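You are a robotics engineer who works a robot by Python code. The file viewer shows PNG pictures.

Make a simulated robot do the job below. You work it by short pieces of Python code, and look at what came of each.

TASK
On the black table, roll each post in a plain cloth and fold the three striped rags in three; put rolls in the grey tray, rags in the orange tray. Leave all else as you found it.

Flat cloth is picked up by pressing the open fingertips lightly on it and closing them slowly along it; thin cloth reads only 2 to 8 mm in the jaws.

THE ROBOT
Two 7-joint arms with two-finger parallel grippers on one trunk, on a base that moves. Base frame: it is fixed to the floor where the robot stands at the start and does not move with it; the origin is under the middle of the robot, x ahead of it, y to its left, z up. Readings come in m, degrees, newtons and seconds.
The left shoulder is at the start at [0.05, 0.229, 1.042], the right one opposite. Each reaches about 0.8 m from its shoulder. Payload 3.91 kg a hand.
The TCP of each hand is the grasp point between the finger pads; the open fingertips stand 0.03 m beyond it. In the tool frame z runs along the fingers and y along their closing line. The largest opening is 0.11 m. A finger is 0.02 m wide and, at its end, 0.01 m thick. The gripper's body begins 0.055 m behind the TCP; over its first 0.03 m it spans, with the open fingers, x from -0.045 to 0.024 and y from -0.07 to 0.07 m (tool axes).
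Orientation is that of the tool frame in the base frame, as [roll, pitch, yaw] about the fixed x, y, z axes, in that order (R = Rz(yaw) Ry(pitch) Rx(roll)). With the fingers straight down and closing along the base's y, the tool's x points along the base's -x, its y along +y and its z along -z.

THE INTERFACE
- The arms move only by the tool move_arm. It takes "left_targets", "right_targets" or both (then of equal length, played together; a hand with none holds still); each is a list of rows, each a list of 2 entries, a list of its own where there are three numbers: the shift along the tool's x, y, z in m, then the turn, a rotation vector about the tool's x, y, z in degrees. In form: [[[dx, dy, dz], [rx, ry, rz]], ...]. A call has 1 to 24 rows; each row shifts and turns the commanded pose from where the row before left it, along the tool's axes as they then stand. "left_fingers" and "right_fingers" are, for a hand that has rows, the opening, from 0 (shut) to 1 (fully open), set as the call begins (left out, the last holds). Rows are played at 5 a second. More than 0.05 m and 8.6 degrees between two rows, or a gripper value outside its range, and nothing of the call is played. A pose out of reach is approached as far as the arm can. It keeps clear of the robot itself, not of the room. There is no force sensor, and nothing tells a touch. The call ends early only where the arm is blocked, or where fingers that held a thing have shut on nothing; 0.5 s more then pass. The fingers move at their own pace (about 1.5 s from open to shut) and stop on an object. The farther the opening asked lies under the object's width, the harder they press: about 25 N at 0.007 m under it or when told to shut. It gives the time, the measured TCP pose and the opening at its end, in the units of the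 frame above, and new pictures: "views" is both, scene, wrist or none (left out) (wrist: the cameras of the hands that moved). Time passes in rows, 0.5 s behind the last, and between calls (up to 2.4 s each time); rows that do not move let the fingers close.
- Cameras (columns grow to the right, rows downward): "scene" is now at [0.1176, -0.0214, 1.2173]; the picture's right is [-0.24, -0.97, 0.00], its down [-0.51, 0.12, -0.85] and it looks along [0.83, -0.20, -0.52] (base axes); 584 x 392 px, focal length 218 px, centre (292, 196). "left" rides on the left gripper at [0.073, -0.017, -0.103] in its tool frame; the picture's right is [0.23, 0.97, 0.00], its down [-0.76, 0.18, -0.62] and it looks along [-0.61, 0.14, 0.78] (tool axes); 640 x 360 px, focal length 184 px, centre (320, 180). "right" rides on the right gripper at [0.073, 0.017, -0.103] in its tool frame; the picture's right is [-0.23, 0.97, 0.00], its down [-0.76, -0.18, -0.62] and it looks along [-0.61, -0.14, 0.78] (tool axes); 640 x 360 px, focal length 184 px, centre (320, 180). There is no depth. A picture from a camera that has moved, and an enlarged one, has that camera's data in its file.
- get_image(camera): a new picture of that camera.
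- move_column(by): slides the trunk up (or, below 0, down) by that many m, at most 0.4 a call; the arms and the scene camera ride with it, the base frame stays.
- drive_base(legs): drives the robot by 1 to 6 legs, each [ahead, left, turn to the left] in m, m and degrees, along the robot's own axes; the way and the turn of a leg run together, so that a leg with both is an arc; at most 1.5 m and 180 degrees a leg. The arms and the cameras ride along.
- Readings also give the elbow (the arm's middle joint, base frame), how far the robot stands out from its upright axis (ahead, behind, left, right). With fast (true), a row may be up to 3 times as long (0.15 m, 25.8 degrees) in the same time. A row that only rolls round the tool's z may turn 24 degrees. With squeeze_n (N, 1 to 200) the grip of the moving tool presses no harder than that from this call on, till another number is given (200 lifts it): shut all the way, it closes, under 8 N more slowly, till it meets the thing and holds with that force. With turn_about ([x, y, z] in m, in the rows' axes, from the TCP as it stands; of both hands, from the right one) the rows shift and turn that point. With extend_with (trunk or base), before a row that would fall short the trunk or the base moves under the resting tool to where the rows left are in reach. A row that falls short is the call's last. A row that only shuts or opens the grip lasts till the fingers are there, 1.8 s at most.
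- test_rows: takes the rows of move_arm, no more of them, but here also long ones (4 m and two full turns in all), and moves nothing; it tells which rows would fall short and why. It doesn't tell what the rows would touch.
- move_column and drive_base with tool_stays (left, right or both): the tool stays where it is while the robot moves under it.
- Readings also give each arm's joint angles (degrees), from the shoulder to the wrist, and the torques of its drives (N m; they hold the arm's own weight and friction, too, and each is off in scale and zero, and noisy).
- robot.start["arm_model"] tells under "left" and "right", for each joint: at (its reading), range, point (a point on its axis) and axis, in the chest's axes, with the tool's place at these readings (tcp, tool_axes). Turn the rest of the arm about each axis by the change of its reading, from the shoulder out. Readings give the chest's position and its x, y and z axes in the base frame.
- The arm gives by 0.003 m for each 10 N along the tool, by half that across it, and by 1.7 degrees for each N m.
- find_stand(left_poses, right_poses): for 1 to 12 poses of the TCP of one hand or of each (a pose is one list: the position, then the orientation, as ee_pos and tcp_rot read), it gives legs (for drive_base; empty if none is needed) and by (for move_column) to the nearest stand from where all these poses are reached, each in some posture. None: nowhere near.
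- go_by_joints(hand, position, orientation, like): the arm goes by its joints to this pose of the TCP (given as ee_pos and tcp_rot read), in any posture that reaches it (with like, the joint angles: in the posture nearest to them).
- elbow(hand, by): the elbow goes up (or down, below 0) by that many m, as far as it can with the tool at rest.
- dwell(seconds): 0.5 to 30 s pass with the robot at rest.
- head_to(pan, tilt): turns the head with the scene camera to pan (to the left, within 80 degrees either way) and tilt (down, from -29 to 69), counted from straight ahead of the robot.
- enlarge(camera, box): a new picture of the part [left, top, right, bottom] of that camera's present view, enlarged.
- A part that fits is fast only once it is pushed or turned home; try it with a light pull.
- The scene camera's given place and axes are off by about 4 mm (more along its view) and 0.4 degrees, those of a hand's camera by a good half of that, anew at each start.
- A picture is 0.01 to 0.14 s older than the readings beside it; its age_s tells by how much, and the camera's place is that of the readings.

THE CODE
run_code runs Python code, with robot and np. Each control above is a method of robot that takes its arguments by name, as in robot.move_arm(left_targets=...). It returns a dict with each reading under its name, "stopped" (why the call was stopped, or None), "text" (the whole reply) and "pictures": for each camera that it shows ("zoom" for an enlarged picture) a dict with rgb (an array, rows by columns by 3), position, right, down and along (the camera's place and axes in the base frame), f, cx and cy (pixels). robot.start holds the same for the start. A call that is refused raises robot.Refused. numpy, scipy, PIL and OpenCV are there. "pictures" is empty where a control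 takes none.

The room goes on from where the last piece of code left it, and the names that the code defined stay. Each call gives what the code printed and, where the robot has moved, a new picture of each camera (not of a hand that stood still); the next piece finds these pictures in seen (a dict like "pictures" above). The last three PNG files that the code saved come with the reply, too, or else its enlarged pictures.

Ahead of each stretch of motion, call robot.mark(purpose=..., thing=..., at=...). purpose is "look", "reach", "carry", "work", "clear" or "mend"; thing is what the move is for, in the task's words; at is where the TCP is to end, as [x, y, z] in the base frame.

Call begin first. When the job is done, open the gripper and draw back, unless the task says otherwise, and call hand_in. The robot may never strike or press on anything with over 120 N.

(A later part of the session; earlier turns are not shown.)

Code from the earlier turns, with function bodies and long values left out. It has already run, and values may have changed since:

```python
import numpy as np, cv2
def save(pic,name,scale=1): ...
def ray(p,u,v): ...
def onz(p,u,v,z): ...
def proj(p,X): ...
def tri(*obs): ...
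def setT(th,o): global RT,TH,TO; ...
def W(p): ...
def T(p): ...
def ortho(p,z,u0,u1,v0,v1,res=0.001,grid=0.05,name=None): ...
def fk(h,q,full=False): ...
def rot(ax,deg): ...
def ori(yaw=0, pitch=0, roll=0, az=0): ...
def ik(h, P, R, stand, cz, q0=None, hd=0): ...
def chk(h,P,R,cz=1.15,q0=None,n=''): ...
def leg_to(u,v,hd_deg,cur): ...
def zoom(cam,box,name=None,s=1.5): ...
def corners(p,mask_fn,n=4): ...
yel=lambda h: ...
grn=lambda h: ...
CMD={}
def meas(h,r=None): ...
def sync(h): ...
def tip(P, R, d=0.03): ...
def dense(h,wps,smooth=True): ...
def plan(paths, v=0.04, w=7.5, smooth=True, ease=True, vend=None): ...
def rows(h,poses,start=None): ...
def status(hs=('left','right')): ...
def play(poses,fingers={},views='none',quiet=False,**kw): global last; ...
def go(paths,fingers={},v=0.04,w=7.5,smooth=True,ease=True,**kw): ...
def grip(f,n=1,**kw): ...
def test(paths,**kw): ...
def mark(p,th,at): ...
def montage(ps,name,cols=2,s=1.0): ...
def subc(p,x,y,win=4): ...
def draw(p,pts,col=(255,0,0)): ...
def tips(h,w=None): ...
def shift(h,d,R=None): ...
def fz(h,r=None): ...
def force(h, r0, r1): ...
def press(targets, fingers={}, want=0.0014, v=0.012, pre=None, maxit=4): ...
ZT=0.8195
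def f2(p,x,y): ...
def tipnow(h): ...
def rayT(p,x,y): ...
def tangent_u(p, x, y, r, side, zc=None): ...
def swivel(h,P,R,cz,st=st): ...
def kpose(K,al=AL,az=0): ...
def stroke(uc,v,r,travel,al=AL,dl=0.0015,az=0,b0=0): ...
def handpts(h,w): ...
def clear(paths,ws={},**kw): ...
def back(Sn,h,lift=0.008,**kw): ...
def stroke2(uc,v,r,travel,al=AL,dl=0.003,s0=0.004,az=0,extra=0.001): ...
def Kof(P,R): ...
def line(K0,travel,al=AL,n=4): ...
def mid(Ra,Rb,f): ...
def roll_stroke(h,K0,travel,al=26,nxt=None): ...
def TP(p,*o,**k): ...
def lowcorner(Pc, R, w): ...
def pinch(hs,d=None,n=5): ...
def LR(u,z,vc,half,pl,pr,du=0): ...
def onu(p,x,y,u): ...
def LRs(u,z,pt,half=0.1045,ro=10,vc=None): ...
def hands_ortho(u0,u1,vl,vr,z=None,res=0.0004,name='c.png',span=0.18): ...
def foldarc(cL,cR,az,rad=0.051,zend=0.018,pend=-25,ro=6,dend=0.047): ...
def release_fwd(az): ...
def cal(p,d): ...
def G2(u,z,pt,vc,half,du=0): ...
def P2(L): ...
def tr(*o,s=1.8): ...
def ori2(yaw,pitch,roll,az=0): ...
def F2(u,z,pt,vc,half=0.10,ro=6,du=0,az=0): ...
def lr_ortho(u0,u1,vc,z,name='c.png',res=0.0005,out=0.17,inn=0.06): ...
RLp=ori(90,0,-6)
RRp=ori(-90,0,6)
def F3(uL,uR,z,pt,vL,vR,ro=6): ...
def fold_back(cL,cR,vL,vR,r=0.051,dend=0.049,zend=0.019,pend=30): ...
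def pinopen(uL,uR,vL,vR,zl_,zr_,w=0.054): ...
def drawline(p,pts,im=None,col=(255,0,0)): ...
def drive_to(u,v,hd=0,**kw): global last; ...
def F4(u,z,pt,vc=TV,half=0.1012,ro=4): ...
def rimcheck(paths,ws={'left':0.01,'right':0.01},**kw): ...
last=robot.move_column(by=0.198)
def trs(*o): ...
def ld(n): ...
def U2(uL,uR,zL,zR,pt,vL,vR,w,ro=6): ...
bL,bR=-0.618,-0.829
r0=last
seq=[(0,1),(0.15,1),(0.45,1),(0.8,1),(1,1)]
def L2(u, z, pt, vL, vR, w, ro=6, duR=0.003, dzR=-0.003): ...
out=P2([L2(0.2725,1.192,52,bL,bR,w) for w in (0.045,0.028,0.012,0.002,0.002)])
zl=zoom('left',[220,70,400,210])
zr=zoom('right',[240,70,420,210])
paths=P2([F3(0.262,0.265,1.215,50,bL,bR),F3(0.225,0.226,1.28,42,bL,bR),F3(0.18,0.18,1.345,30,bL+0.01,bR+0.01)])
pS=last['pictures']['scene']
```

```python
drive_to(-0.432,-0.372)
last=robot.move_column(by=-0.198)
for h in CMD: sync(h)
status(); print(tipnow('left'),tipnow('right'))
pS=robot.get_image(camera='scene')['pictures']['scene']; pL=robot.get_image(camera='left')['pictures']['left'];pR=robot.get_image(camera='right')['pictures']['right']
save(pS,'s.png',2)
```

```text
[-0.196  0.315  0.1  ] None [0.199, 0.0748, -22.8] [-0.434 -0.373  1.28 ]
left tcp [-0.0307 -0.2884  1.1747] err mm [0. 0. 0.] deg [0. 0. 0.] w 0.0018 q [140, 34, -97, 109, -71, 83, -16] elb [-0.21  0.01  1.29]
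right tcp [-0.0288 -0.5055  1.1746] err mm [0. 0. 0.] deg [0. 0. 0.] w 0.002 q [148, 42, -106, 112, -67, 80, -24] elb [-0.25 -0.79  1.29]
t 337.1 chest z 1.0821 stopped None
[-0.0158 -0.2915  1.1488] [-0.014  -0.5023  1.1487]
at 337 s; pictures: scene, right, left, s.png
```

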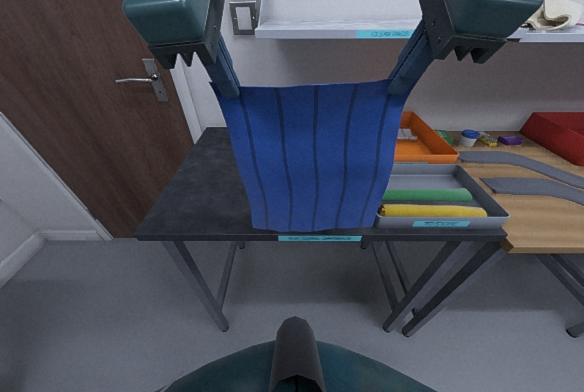

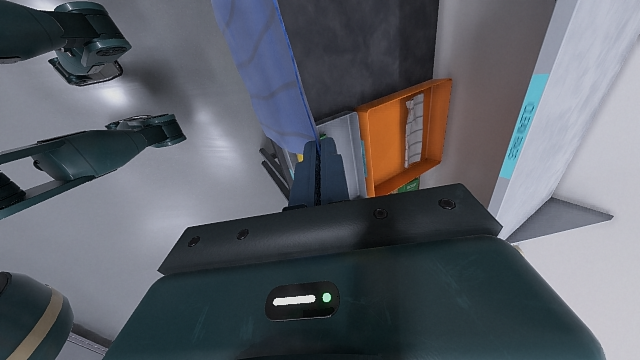

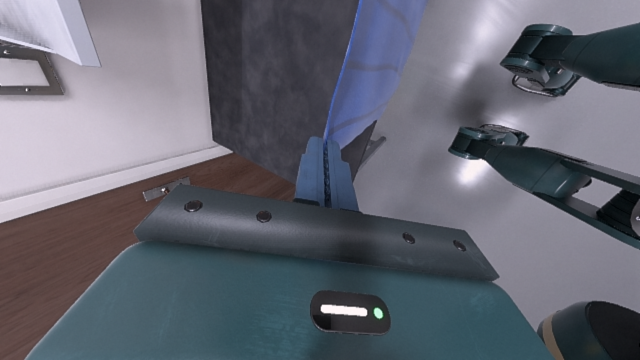

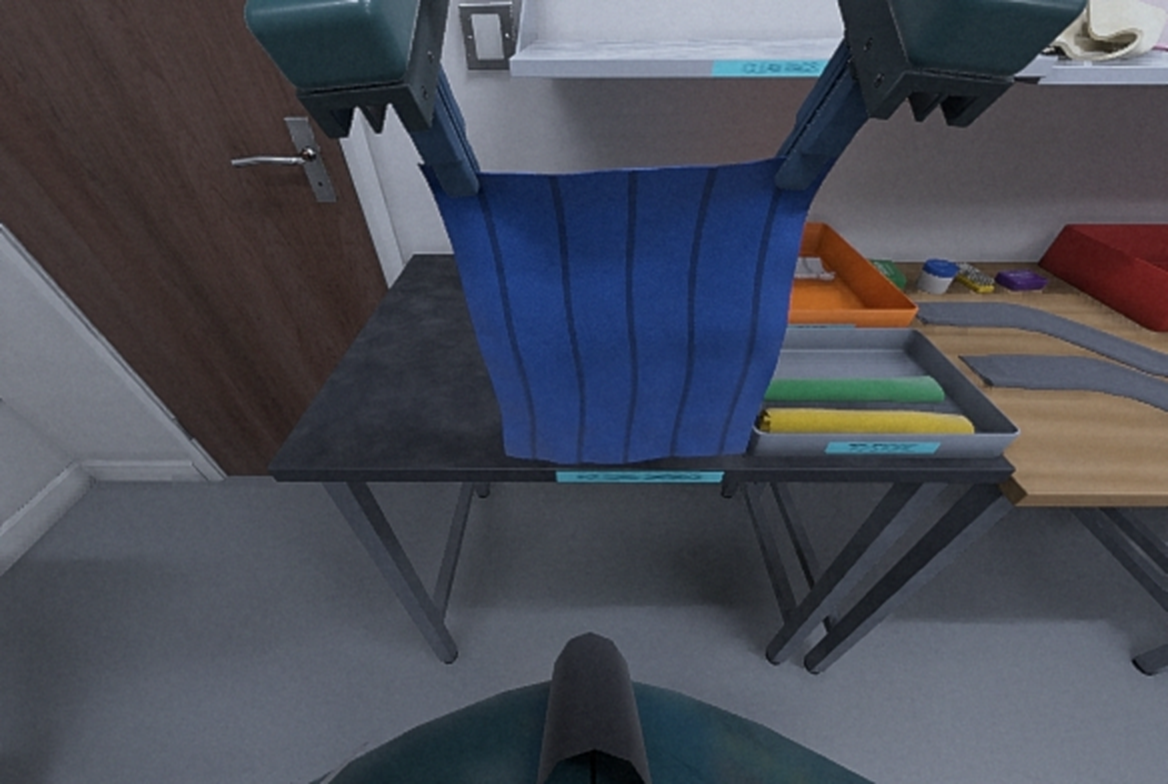

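```python
zl=zoom('left',[310,60,430,170],'l.png',1.5);zr=zoom('right',[220,70,340,180],'r.png',1.5);zS=zoom('scene',[240,200,390,245],'a.png',2)
print(trs((pL,377,120,1),(pS,505,455,2)))
```

```text
(array([-0.0045, -0.2803,  0.8596]), [0.0032, 0.0032])
at 337 s; pictures: l.png, r.png, a.png
```

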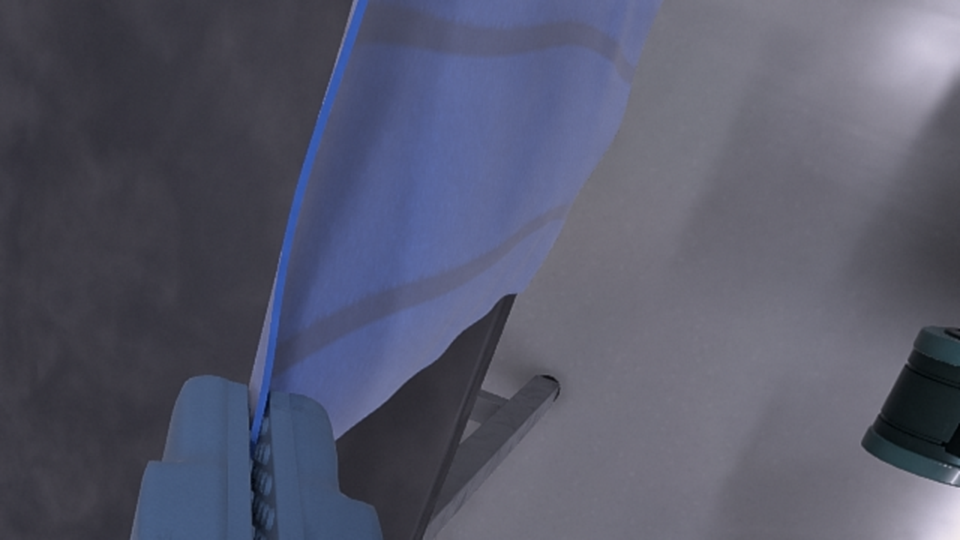

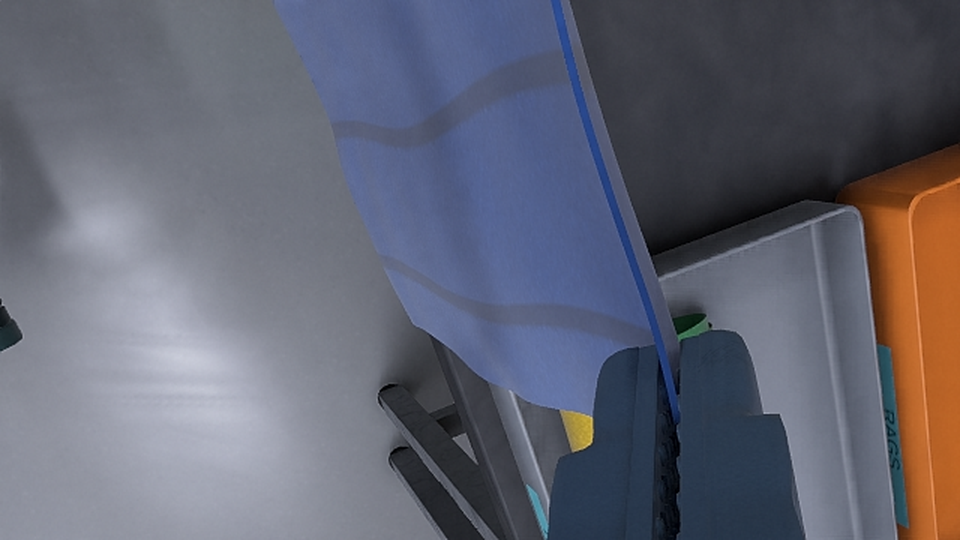

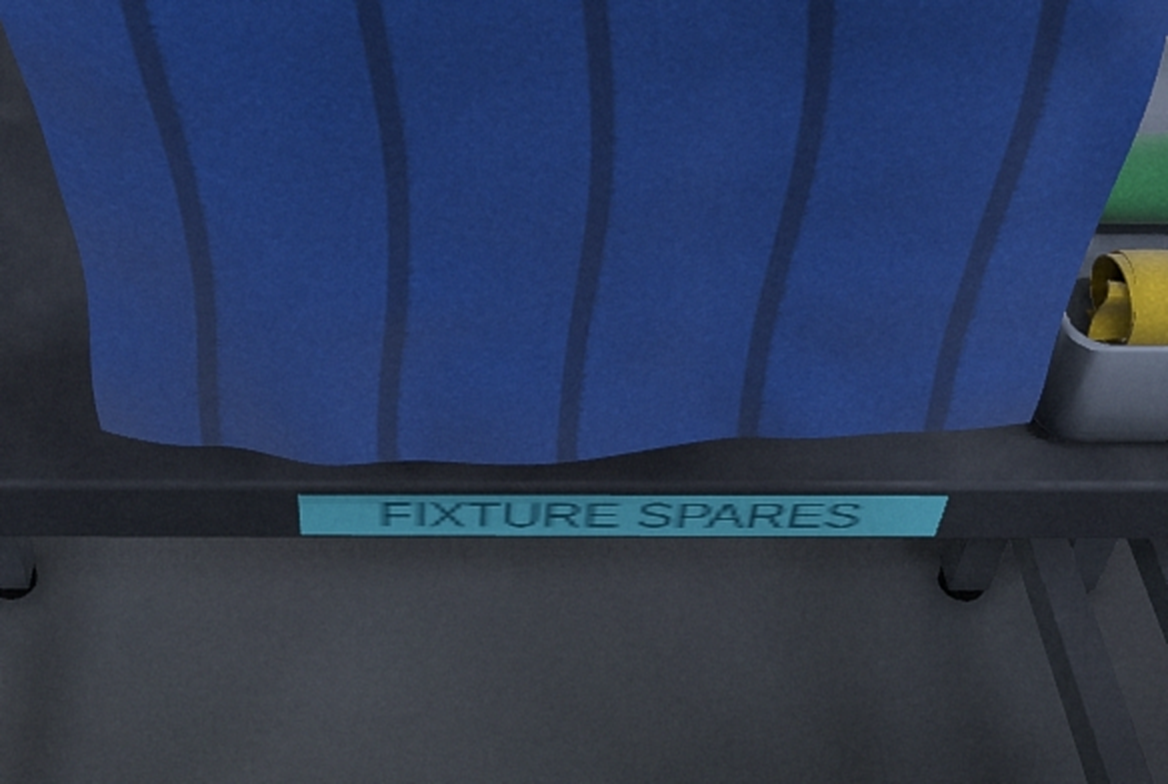

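```python
print('Lc',trs((zl,527,290,1.5),(zS,101,429,2)),'s1',trs((zl,567,211,1.5),(zS,209,445,2)),'s2',trs((zl,633,73,1.5),(zS,387,461,2)))
print('Rc',trs((zr,412,322,1.5),(zS,1033,423,2)),'s5',trs((zr,383,262,1.5),(zS,934,431,2)),'s4',trs((zr,333,130,1.5),(zS,748,437,2)))
zT=zoom('scene',[200,70,430,110])
pts=[(zl,352,22),(zl,272,350)]
print('top edge s2',trs((zl,361,22,1.5),(pS,556,175,2)),'s4',trs((zr,561,66,1.5),(pS,712,168,2)))
```

```text
Lc (array([-0.0099, -0.2839,  0.8669]), [0.0023, 0.0023]) s1 (array([-0.0127, -0.3156,  0.8631]), [0.0013, 0.0013]) s2 (array([-0.0161, -0.3663,  0.8599]), [0.0012, 0.0012])
Rc (array([-0.0108, -0.5474,  0.8708]), [0.0022, 0.0022]) s5 (array([-0.0126, -0.5199,  0.8695]), [0.0017, 0.0017]) s4 (array([-0.0114, -0.468 ,  0.8656]), [0.0019, 0.0019])
top edge s2 (array([-0.0233, -0.3536,  1.1576]), [0.0012, 0.0012]) s4 (array([-0.0248, -0.4516,  1.1623]), [0.0011, 0.0011])
at 337 s; pictures: 559_zoom.png
```

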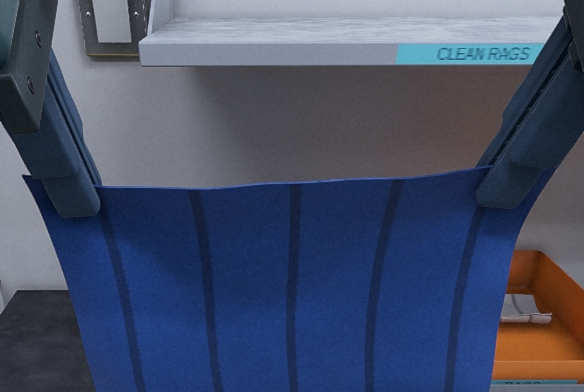

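```python
hv=0.1053; vb=-0.368
def F5(u,z,pt,vc=None,du=0): 
    vc=vb if vc is None else vc
    return F3(u+du,u-du,z,pt,vc+hv,vc-hv)
paths=P2([F5(0.10,1.143,28,-0.38),F5(0.186,1.128,25),F5(0.178,1.092,22),F5(0.12,1.035,17),F5(0.05,0.968,12)])
vv=[0.035,0.028,0.013,0.025,0.025]
clear(paths,v=vv); test(paths,v=vv)
mark('work','blue striped rag',[0.07,vb,0.86])
go(paths,v=vv,views='both')
pL=last['pictures']['left'];pR=last['pictures']['right'];pS=last['pictures']['scene']
hands_ortho(-0.02,0.26,vb+hv-0.02,vb-hv-0.02,z=ZT+0.002,res=0.0006,span=0.2)
zS=zoom('scene',[210,130,390,260],'a.png',1.8)
```

```text
left lowest tip 0.965 body 1.034 highest under shelf None max u 0.215
right lowest tip 0.965 body 1.034 highest under shelf None max u 0.215
rows 18 hand gap 0.034
18 rows: every row is in reach
left tcp [ 0.0448 -0.2605  0.9966] err mm [ 1.  -0.9 -0.6] deg [ 0.2 -0.   0.1] w 0.0018 q [118, 35, -107, 102, -76, 74, -26] elb [-0.15  0.02  1.2 ]
right tcp [ 0.0437 -0.4771  0.9963] err mm [-0.1 -0.7 -0.9] deg [-0.2  0.3  0.1] w 0.002 q [123, 32, -114, 102, -72, 69, -27] elb [-0.15 -0.75  1.23]
t 341.8 chest z 1.0833 stopped None
at 342 s; pictures: scene, right, left, c.png, a.png
```

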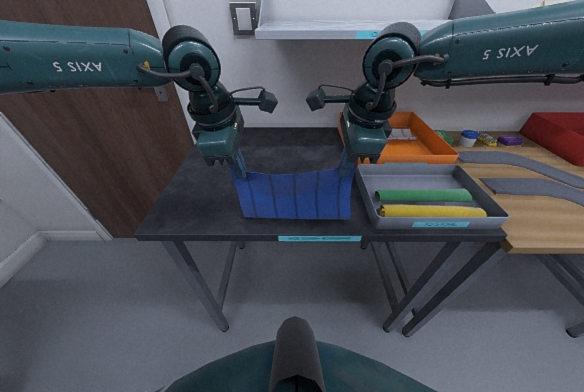

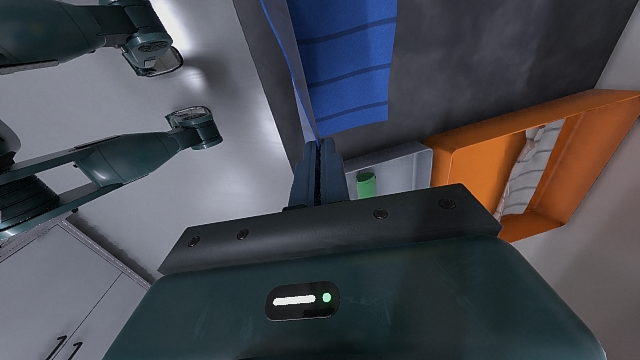

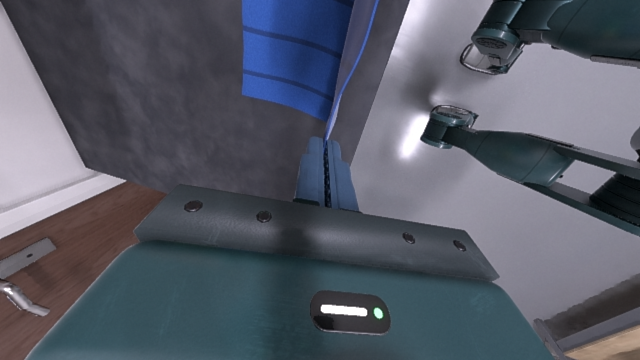

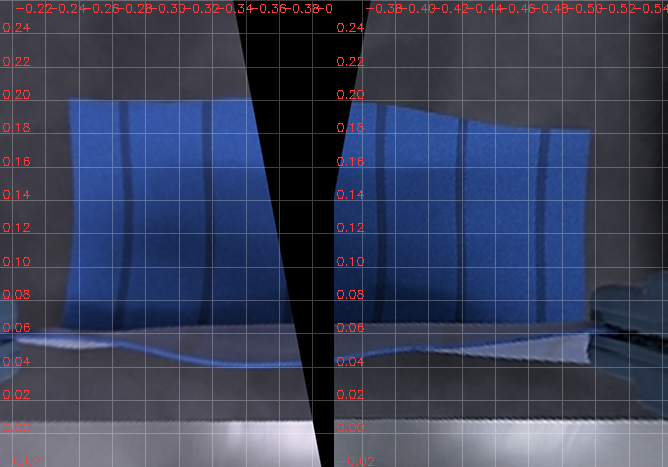

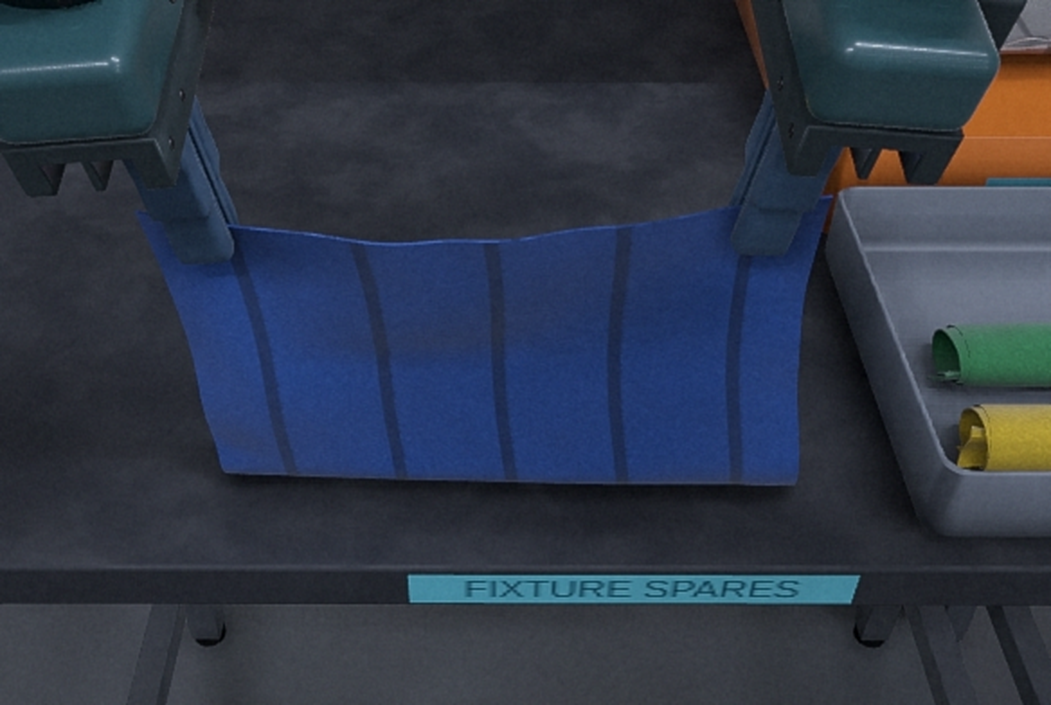

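```python
vb2=-0.372
paths=P2([F5(-0.025,0.89,12,vb2),F5(-0.085,0.832,12,vb2,-0.002),F5(-0.058,0.862,8,vb2,-0.001),F5(-0.005,0.885,0,vb2),F5(0.042,0.868,-9,vb2),F5(0.066,0.838,-15,vb2)])
vv=[0.028,0.02,0.016,0.022,0.02,0.014]
clear(paths,v=vv); test(paths,v=vv)
go(paths,v=vv,views='both')
pL=last['pictures']['left'];pR=last['pictures']['right'];pS=last['pictures']['scene']
hands_ortho(-0.05,0.23,vb+hv-0.02,vb-hv-0.02,z=ZT+0.002,res=0.0006,span=0.2)
zS=zoom('scene',[210,150,390,270],'a.png',1.8)
```

```text
left lowest tip 0.829 body 0.898 highest under shelf None max u 0.170
right lowest tip 0.829 body 0.898 highest under shelf None max u 0.170
rows 21 hand gap 0.034
21 rows: every row is in reach
left tcp [ 0.0745 -0.2639  0.8659] err mm [ 0.7 -0.4 -0.9] deg [-0.1  0.  -0.3] w 0.0018 q [98, 22, -110, 71, -62, 83, -46] elb [-0.09 -0.05  1.12]
right tcp [ 0.0729 -0.4809  0.8661] err mm [-0.8 -0.5 -0.7] deg [0.1 0.  0.3] w 0.002 q [102, 21, -117, 72, -57, 79, -47] elb [-0.09 -0.69  1.13]
t 347.1 chest z 1.0824 stopped None
at 347 s; pictures: scene, right, left, c.png, a.png
```

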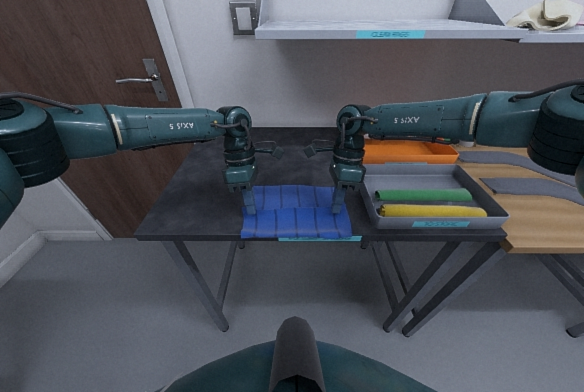

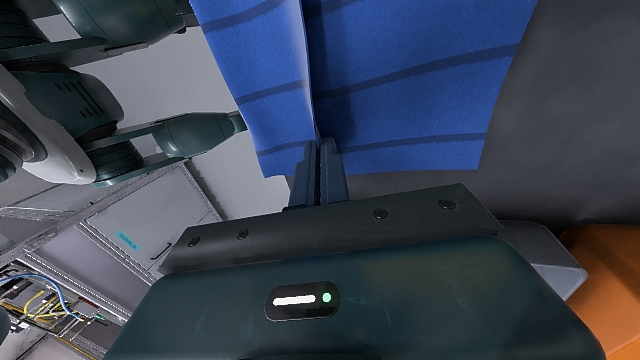

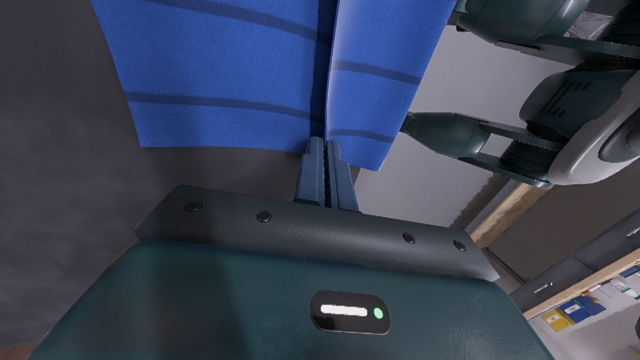

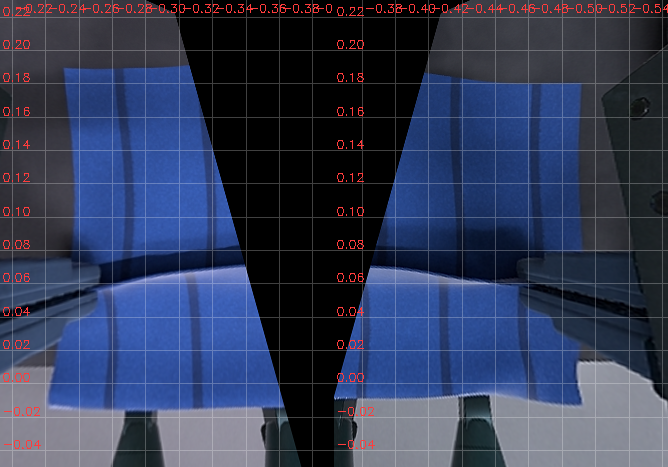

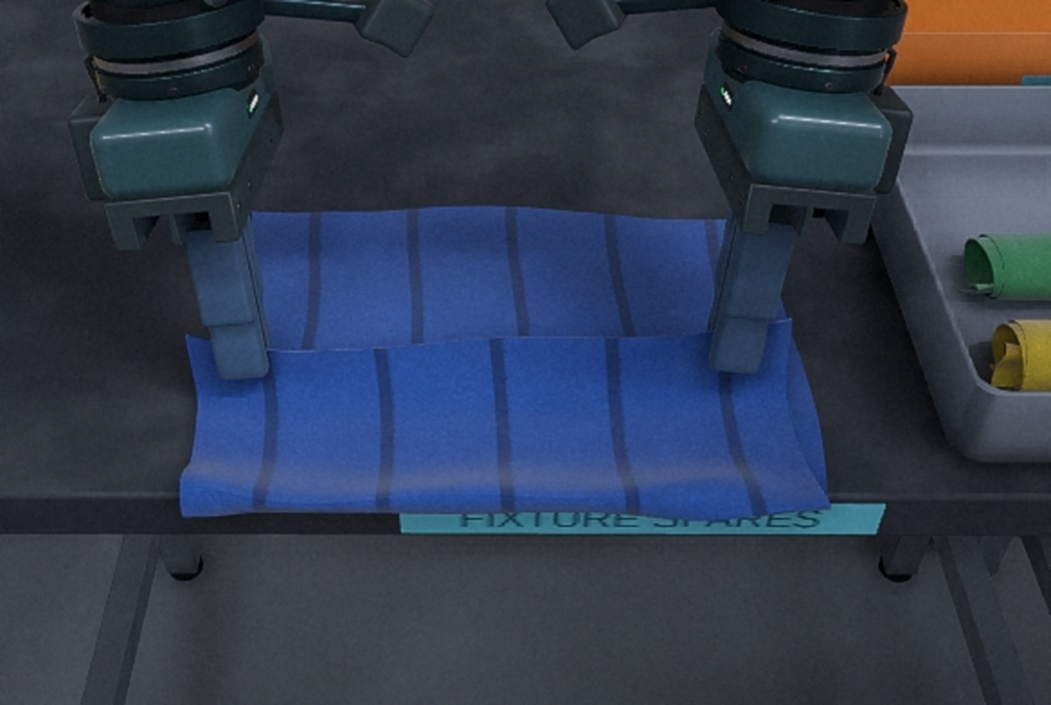

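```python
vb3=-0.383
go(P2([F5(0.067,0.834,-15,vb3)]),v=0.006,quiet=True)
paths=P2([F5(0.071,0.835,-12,vb3),F5(0.095,0.842,-6,vb3),F3(0.14,0.135,0.845,0,-0.272,-0.49),F3(0.160,0.156,0.834,0,-0.272,-0.49)])
mark('reach','far corners of the blue striped rag',[0.158,-0.381,0.851])
go(paths,{h:0.039 for h in CMD},v=[0.003,0.015,0.02,0.012],squeeze_n=200,views='both')
pL=last['pictures']['left'];pR=last['pictures']['right'];pS=last['pictures']['scene']
hands_ortho(-0.04,0.22,-0.272,-0.49,z=ZT+0.002,res=0.0005)
zS=zoom('scene',[210,150,390,270],'a.png',1.8)
```

```text
left tcp [ 0.1603 -0.2693  0.8625] err mm [ 0.3 -0.5 -1.3] deg [ 0.2 -0.  -0.1] w 0.0387 q [96, 15, -109, 56, -70, 75, -52] elb [-0.08 -0.08  1.11]
right tcp [ 0.1554 -0.4938  0.8631] err mm [-0.6 -0.7 -0.7] deg [0.1 0.1 0.1] w 0.039 q [100, 17, -117, 60, -64, 71, -54] elb [-0.09 -0.68  1.13]
t 350.1 chest z 1.082 stopped None
at 350 s; pictures: scene, right, left, c.png, a.png
```

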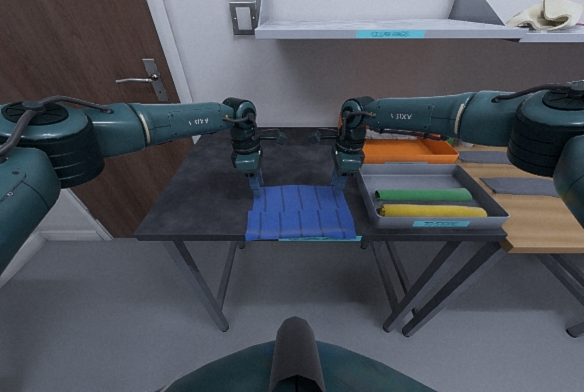

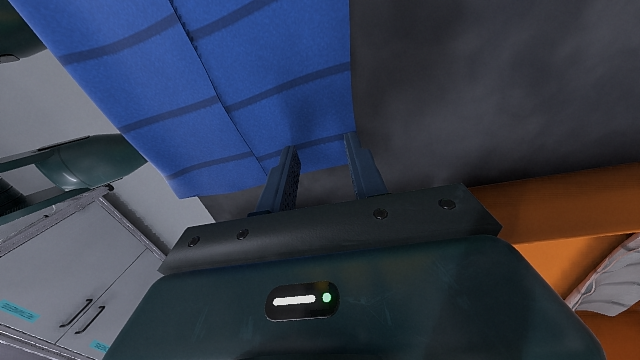

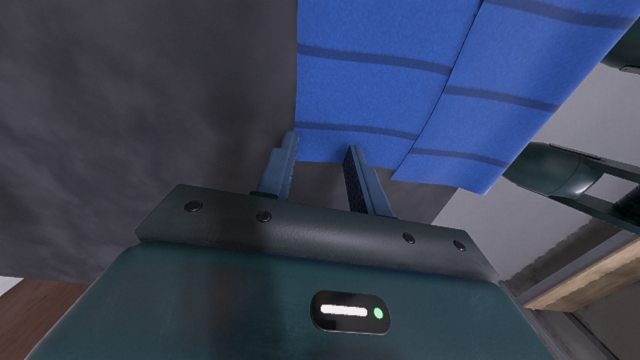

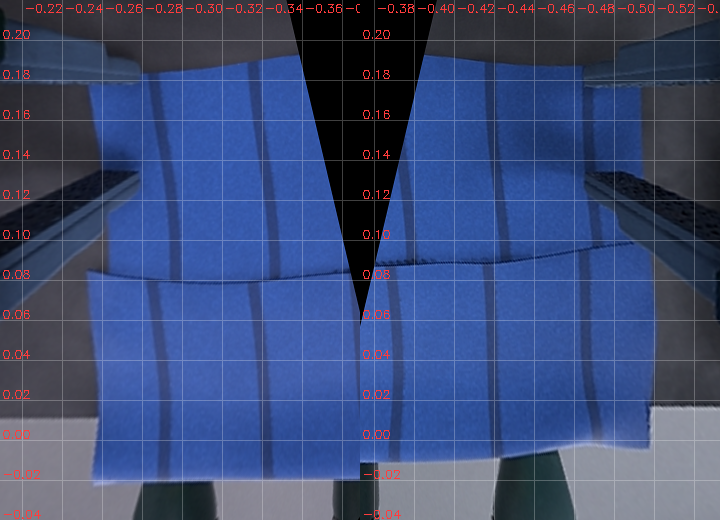

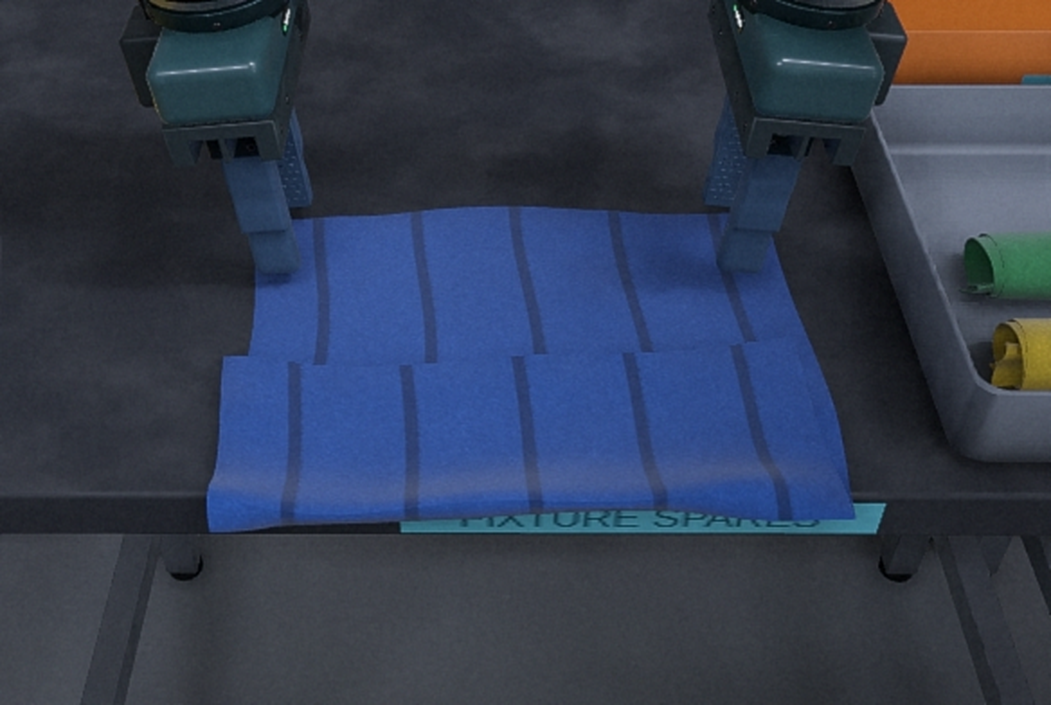

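```python
def pinch_far(uL,uR,vL,vR):
    press({'left':([uL,vL,0.8193],RLp),'right':([uR,vR,0.8180],RRp)},fingers={'left':0.039,'right':0.039},want=0.0026,v=0.006)
    play({h:[shift(h,[-s,0,0]) for s in np.linspace(0.003,0.016,8)] for h in CMD},{h:0 for h in CMD},squeeze_n=7.9,quiet=True)
    play({h:[shift(h,[-s,0,z]) for s,z in((0.002,0),(0.003,0),(0.003,0.001))] for h in CMD},{h:0 for h in CMD},squeeze_n=25,views='both')
pinch_far(0.154,0.160,-0.276,-0.491)
pL=last['pictures']['left'];pR=last['pictures']['right'];pS=last['pictures']['scene']
hands_ortho(-0.04,0.22,-0.272,-0.49,z=ZT+0.002,res=0.0005)
```

```text
{'left': (np.float64(2.9), [2.4, -2.3, -8.3], 0.8222), 'right': (np.float64(2.3), [1.2, 0.4, -6.3], 0.8203)}
left tcp [ 0.1362 -0.2738  0.8519] err mm [ 1.2 -0.9  1.8] deg [-0.3 -0.3  0. ] w 0.0025 q [97, 18, -112, 66, -71, 71, -47] elb [-0.09 -0.06  1.11]
right tcp [ 0.1412 -0.4948  0.8499] err mm [ 0.2 -0.6  1.1] deg [ 0.  -0.1 -0. ] w 0.0027 q [100, 19, -118, 66, -65, 68, -51] elb [-0.09 -0.69  1.12]
t 354.5 chest z 1.0816 stopped None
at 355 s; pictures: scene, right, left, c.png
```

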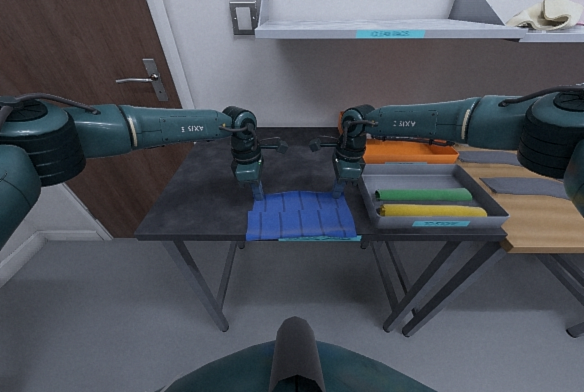

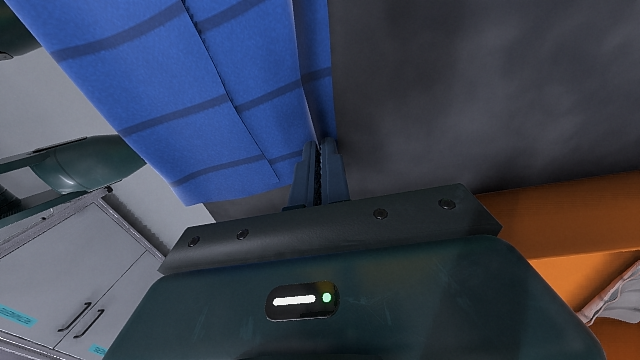

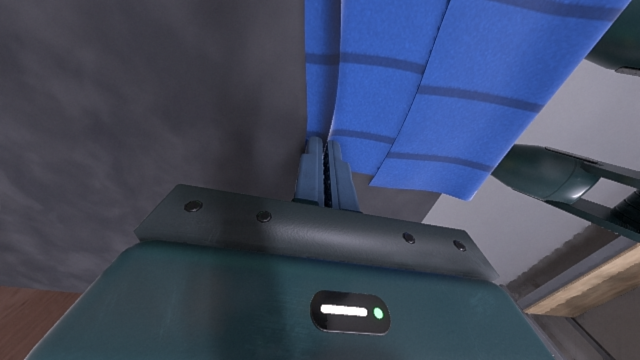

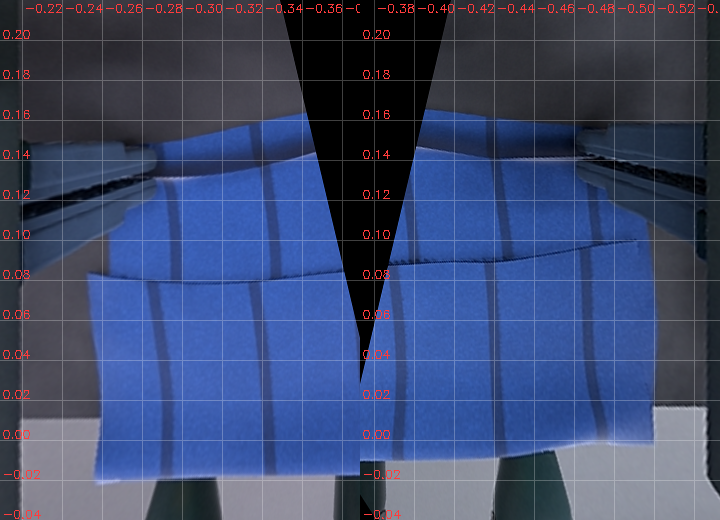

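```python
paths=fold_back(0.081,0.0875,-0.276,-0.491,r=0.054,dend=0.054)
mark('work','blue striped rag',[0.015,-0.383,0.865])
go(paths,v=0.014,views='both')
pL=last['pictures']['left'];pR=last['pictures']['right'];pS=last['pictures']['scene']
hands_ortho(-0.04,0.16,-0.276,-0.491,z=ZT+0.005,res=0.0005)
zS=zoom('scene',[220,160,390,270],'a.png',1.8)
```

```text
left tcp [ 0.0125 -0.2736  0.8635] err mm [ 0.5 -0.7 -0.8] deg [-0.1 -0.1  0.1] w 0.0025 q [110, 33, -123, 123, -122, 58, 10] elb [-0.13  0.01  1.16]
right tcp [ 0.0171 -0.4952  0.8643] err mm [-1.5 -1.  -0. ] deg [ 0.  -0.1  0.1] w 0.0025 q [111, 37, -125, 124, -122, 56, 7] elb [-0.14 -0.78  1.16]
t 357.3 chest z 1.0816 stopped None
at 357 s; pictures: scene, right, left, c.png, a.png
```

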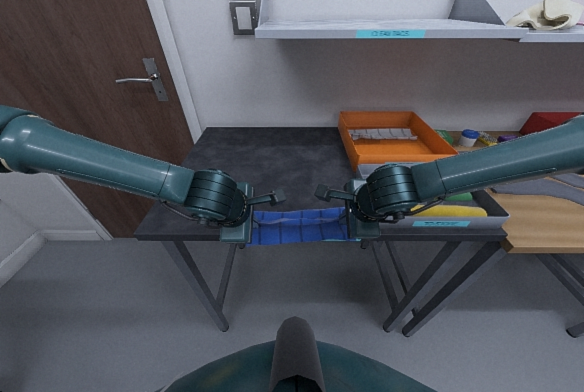

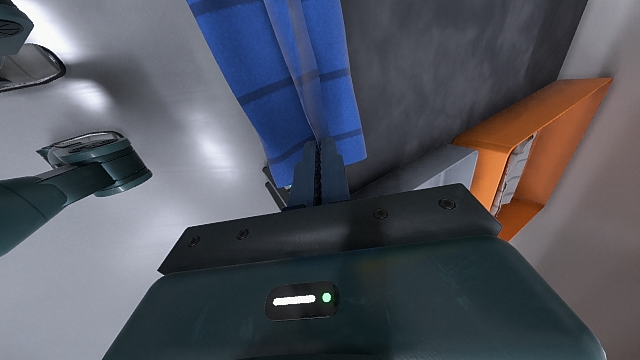

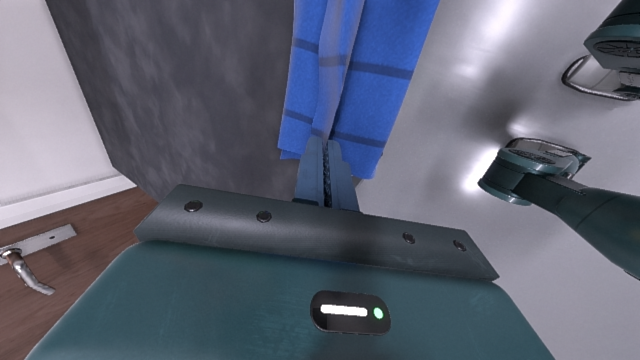

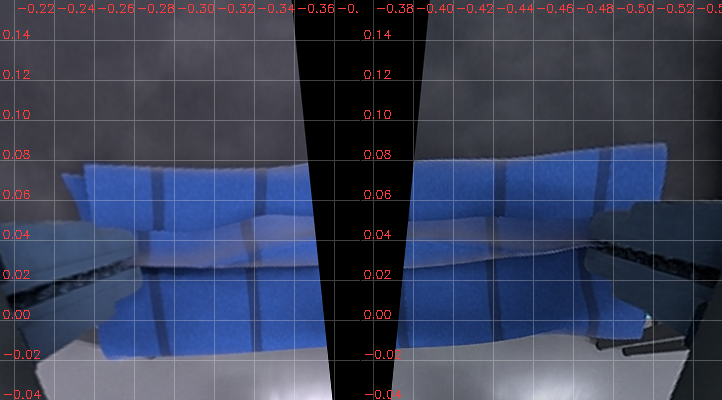

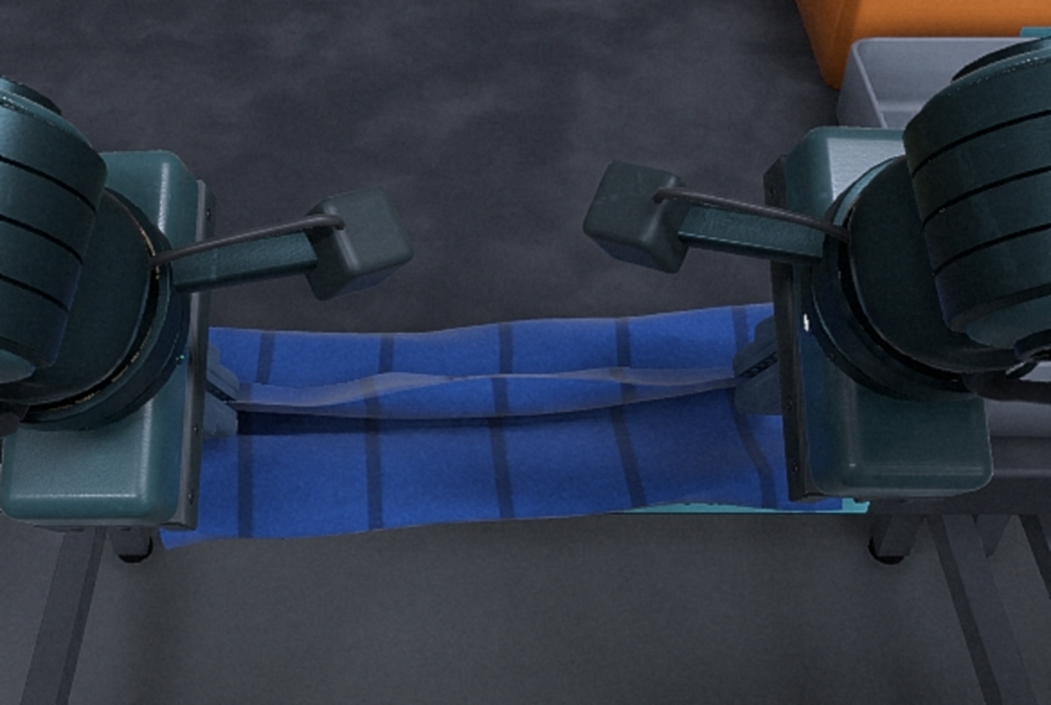

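```python
paths=P2([F3(0.022,0.028,ZT+0.022,20,-0.276,-0.491),F3(0.02,0.026,ZT+0.026,6,-0.276,-0.491)])
go(paths,{'left':0.05,'right':0.05},v=0.01,w=6,squeeze_n=200,views='both')
pL=last['pictures']['left'];pR=last['pictures']['right'];pS=last['pictures']['scene']
hands_ortho(-0.04,0.16,-0.276,-0.491,z=ZT+0.005,res=0.0005)
zS=zoom('scene',[220,160,390,270],'a.png',1.8)
```

```text
left tcp [ 0.0172 -0.273   0.874 ] err mm [ 0.3 -0.2 -1.2] deg [-0.   0.1  0. ] w 0.05 q [109, 31, -118, 106, -82, 62, -20] elb [-0.12  0.    1.16]
right tcp [ 0.0226 -0.4951  0.8747] err mm [-0.3 -1.  -0.5] deg [ 0.   0.2 -0.1] w 0.0498 q [111, 34, -120, 106, -81, 61, -24] elb [-0.13 -0.76  1.17]
t 358.9 chest z 1.082 stopped None
at 359 s; pictures: scene, right, left, c.png, a.png
```

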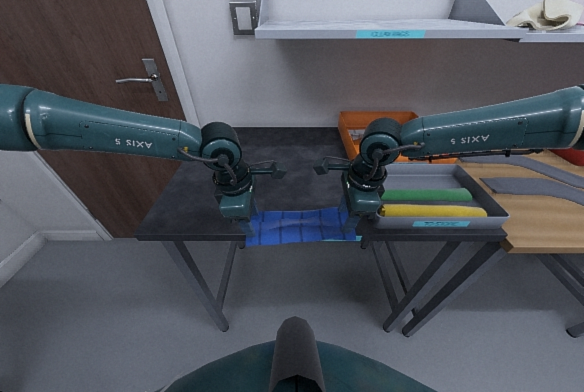

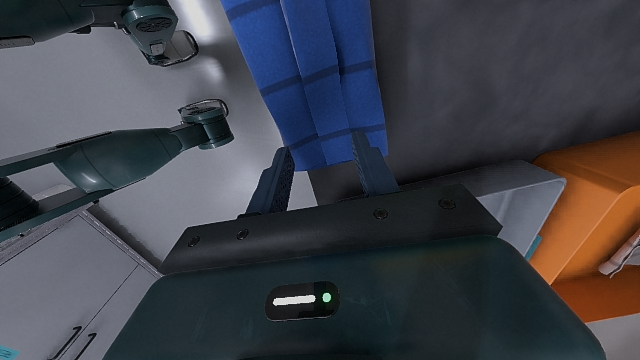

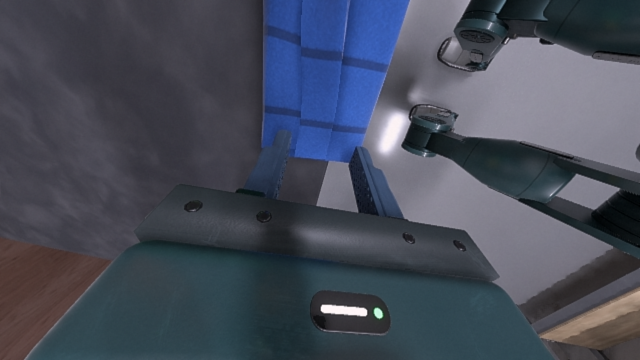

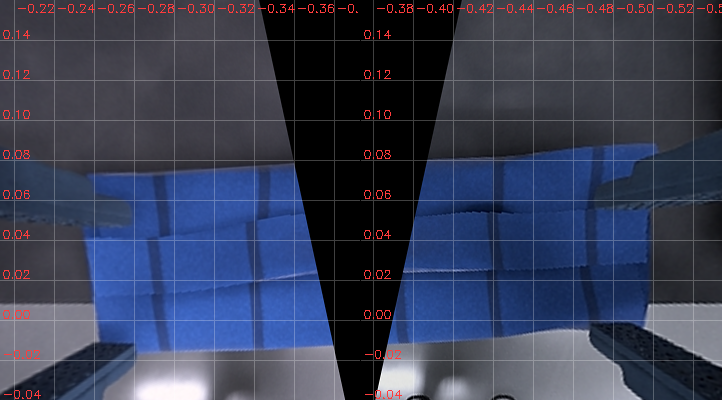

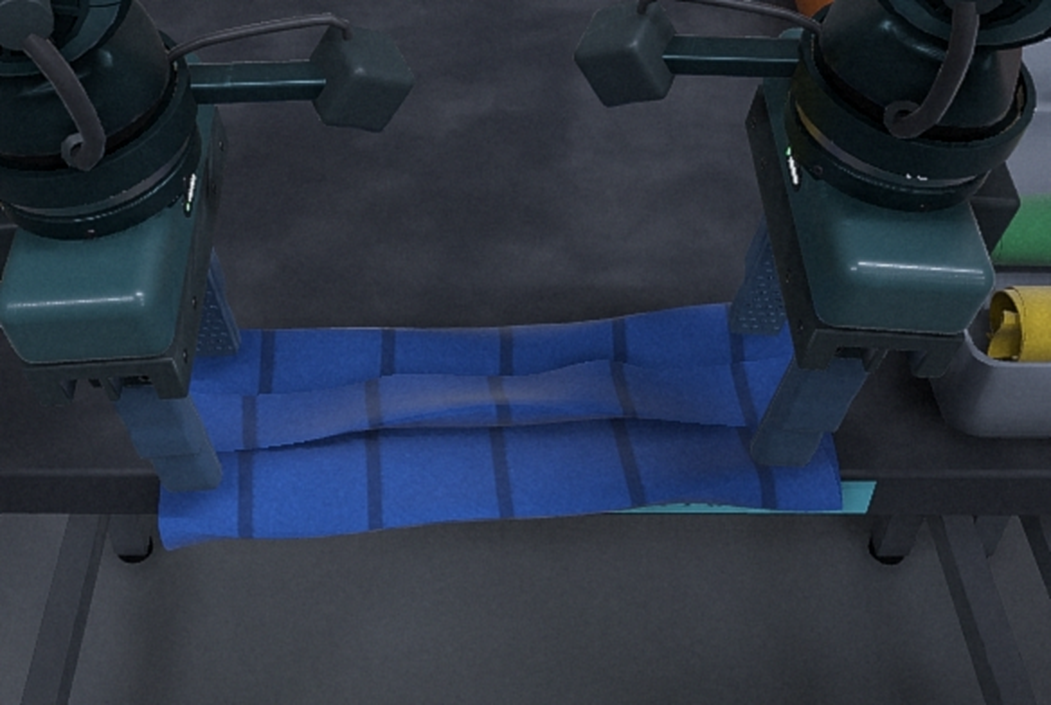

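```python
mark('work','hem of the blue striped rag',[0.03,-0.383,0.854])
bvL,bvR=-0.276,-0.494
paths=P2([F3(0.028,0.036,ZT+0.031,3,bvL,bvR),F3(0.054,0.068,ZT+0.029,0,bvL,bvR),F3(0.055,0.0695,ZT+0.012,0,bvL,bvR)])
go(paths,{'left':0.0,'right':0.0},v=[0.009,0.011,0.009],quiet=True)
press({'left':([0.055,bvL,0.8232],RLp),'right':([0.0695,bvR,0.8215],RRp)},want=0.0013,v=0.006)
pL=robot.get_image(camera='left')['pictures']['left'];pR=robot.get_image(camera='right')['pictures']['right']
hands_ortho(-0.04,0.16,-0.276,-0.491,z=ZT+0.005,res=0.0005)
```

```text
{'left': (np.float64(1.0), [0.5, 2.6, -3.6], 0.8242), 'right': (np.float64(2.9), [-0.2, 1.1, -6.8], 0.8244)}
{'left': (np.float64(1.0), [2.2, 0.8, -5.0], 0.8242), 'right': (np.float64(1.6), [0.3, 1.7, -5.6], 0.8247)}
at 362 s; pictures: scene, right, left, c.png
```

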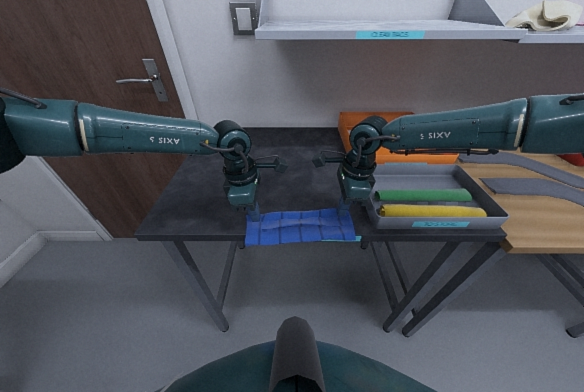

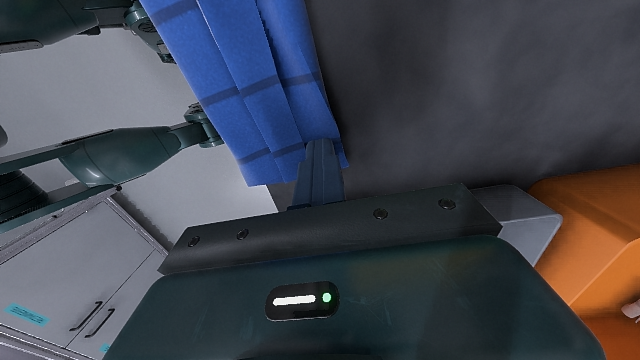

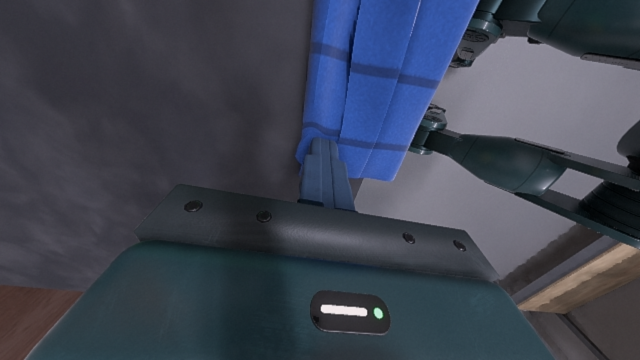

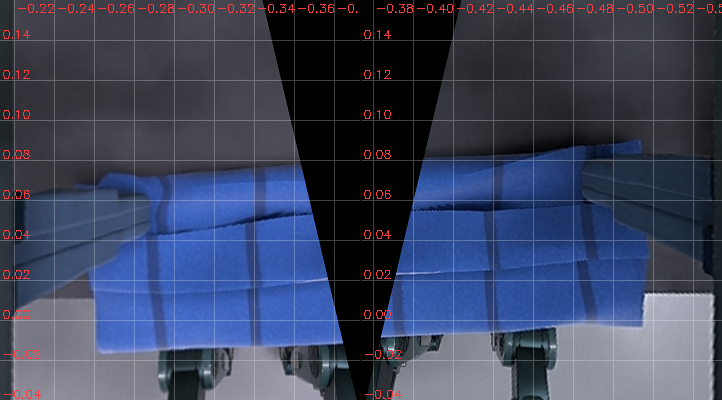

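```python
def pinopen(uL,uR,vL,vR,w=0.054,xL=0,xR=0):
    zl_,zr_=tipnow('left')[2],tipnow('right')[2]
    out={'left':[],'right':[]}
    for f,g in ((0.45,0.1),(0.75,0.4),(0.95,0.8),(1.0,1.0)):
        s=f*w/2; pt=-2*f
        Rl=ori2(90,pt,-6);Rr=ori2(-90,pt,6); dz=s*np.sin(np.radians(-pt))
        out['left'].append((tip([uL-s-g*xL,vL,zl_+dz],Rl),Rl)); out['right'].append((tip([uR-s-g*xR,vR,zr_+dz],Rr),Rr))
    return play(out,{'left':w,'right':w},views='both')
pinopen(0.055,0.0695,bvL,bvR,xR=0.011)
pL=last['pictures']['left'];pR=last['pictures']['right'];pS=last['pictures']['scene']
hands_ortho(-0.04,0.16,-0.276,-0.491,z=ZT+0.005,res=0.0005)
zS=zoom('scene',[220,160,390,270],'a.png',1.8)
```

```text
left tcp [ 0.0295 -0.274   0.8545] err mm [ 0.5 -1.1  0.5] deg [-0.1 -0.3 -0.3] w 0.054 q [105, 28, -117, 96, -74, 65, -29] elb [-0.11 -0.01  1.15]
right tcp [ 0.0315 -0.4981  0.8536] err mm [-1.  -1.  -0.2] deg [ 0.1 -0.3 -0.2] w 0.0545 q [106, 32, -119, 98, -74, 64, -32] elb [-0.12 -0.75  1.15]
t 363.4 chest z 1.0819 stopped None
at 364 s; pictures: scene, right, left, c.png, a.png
```

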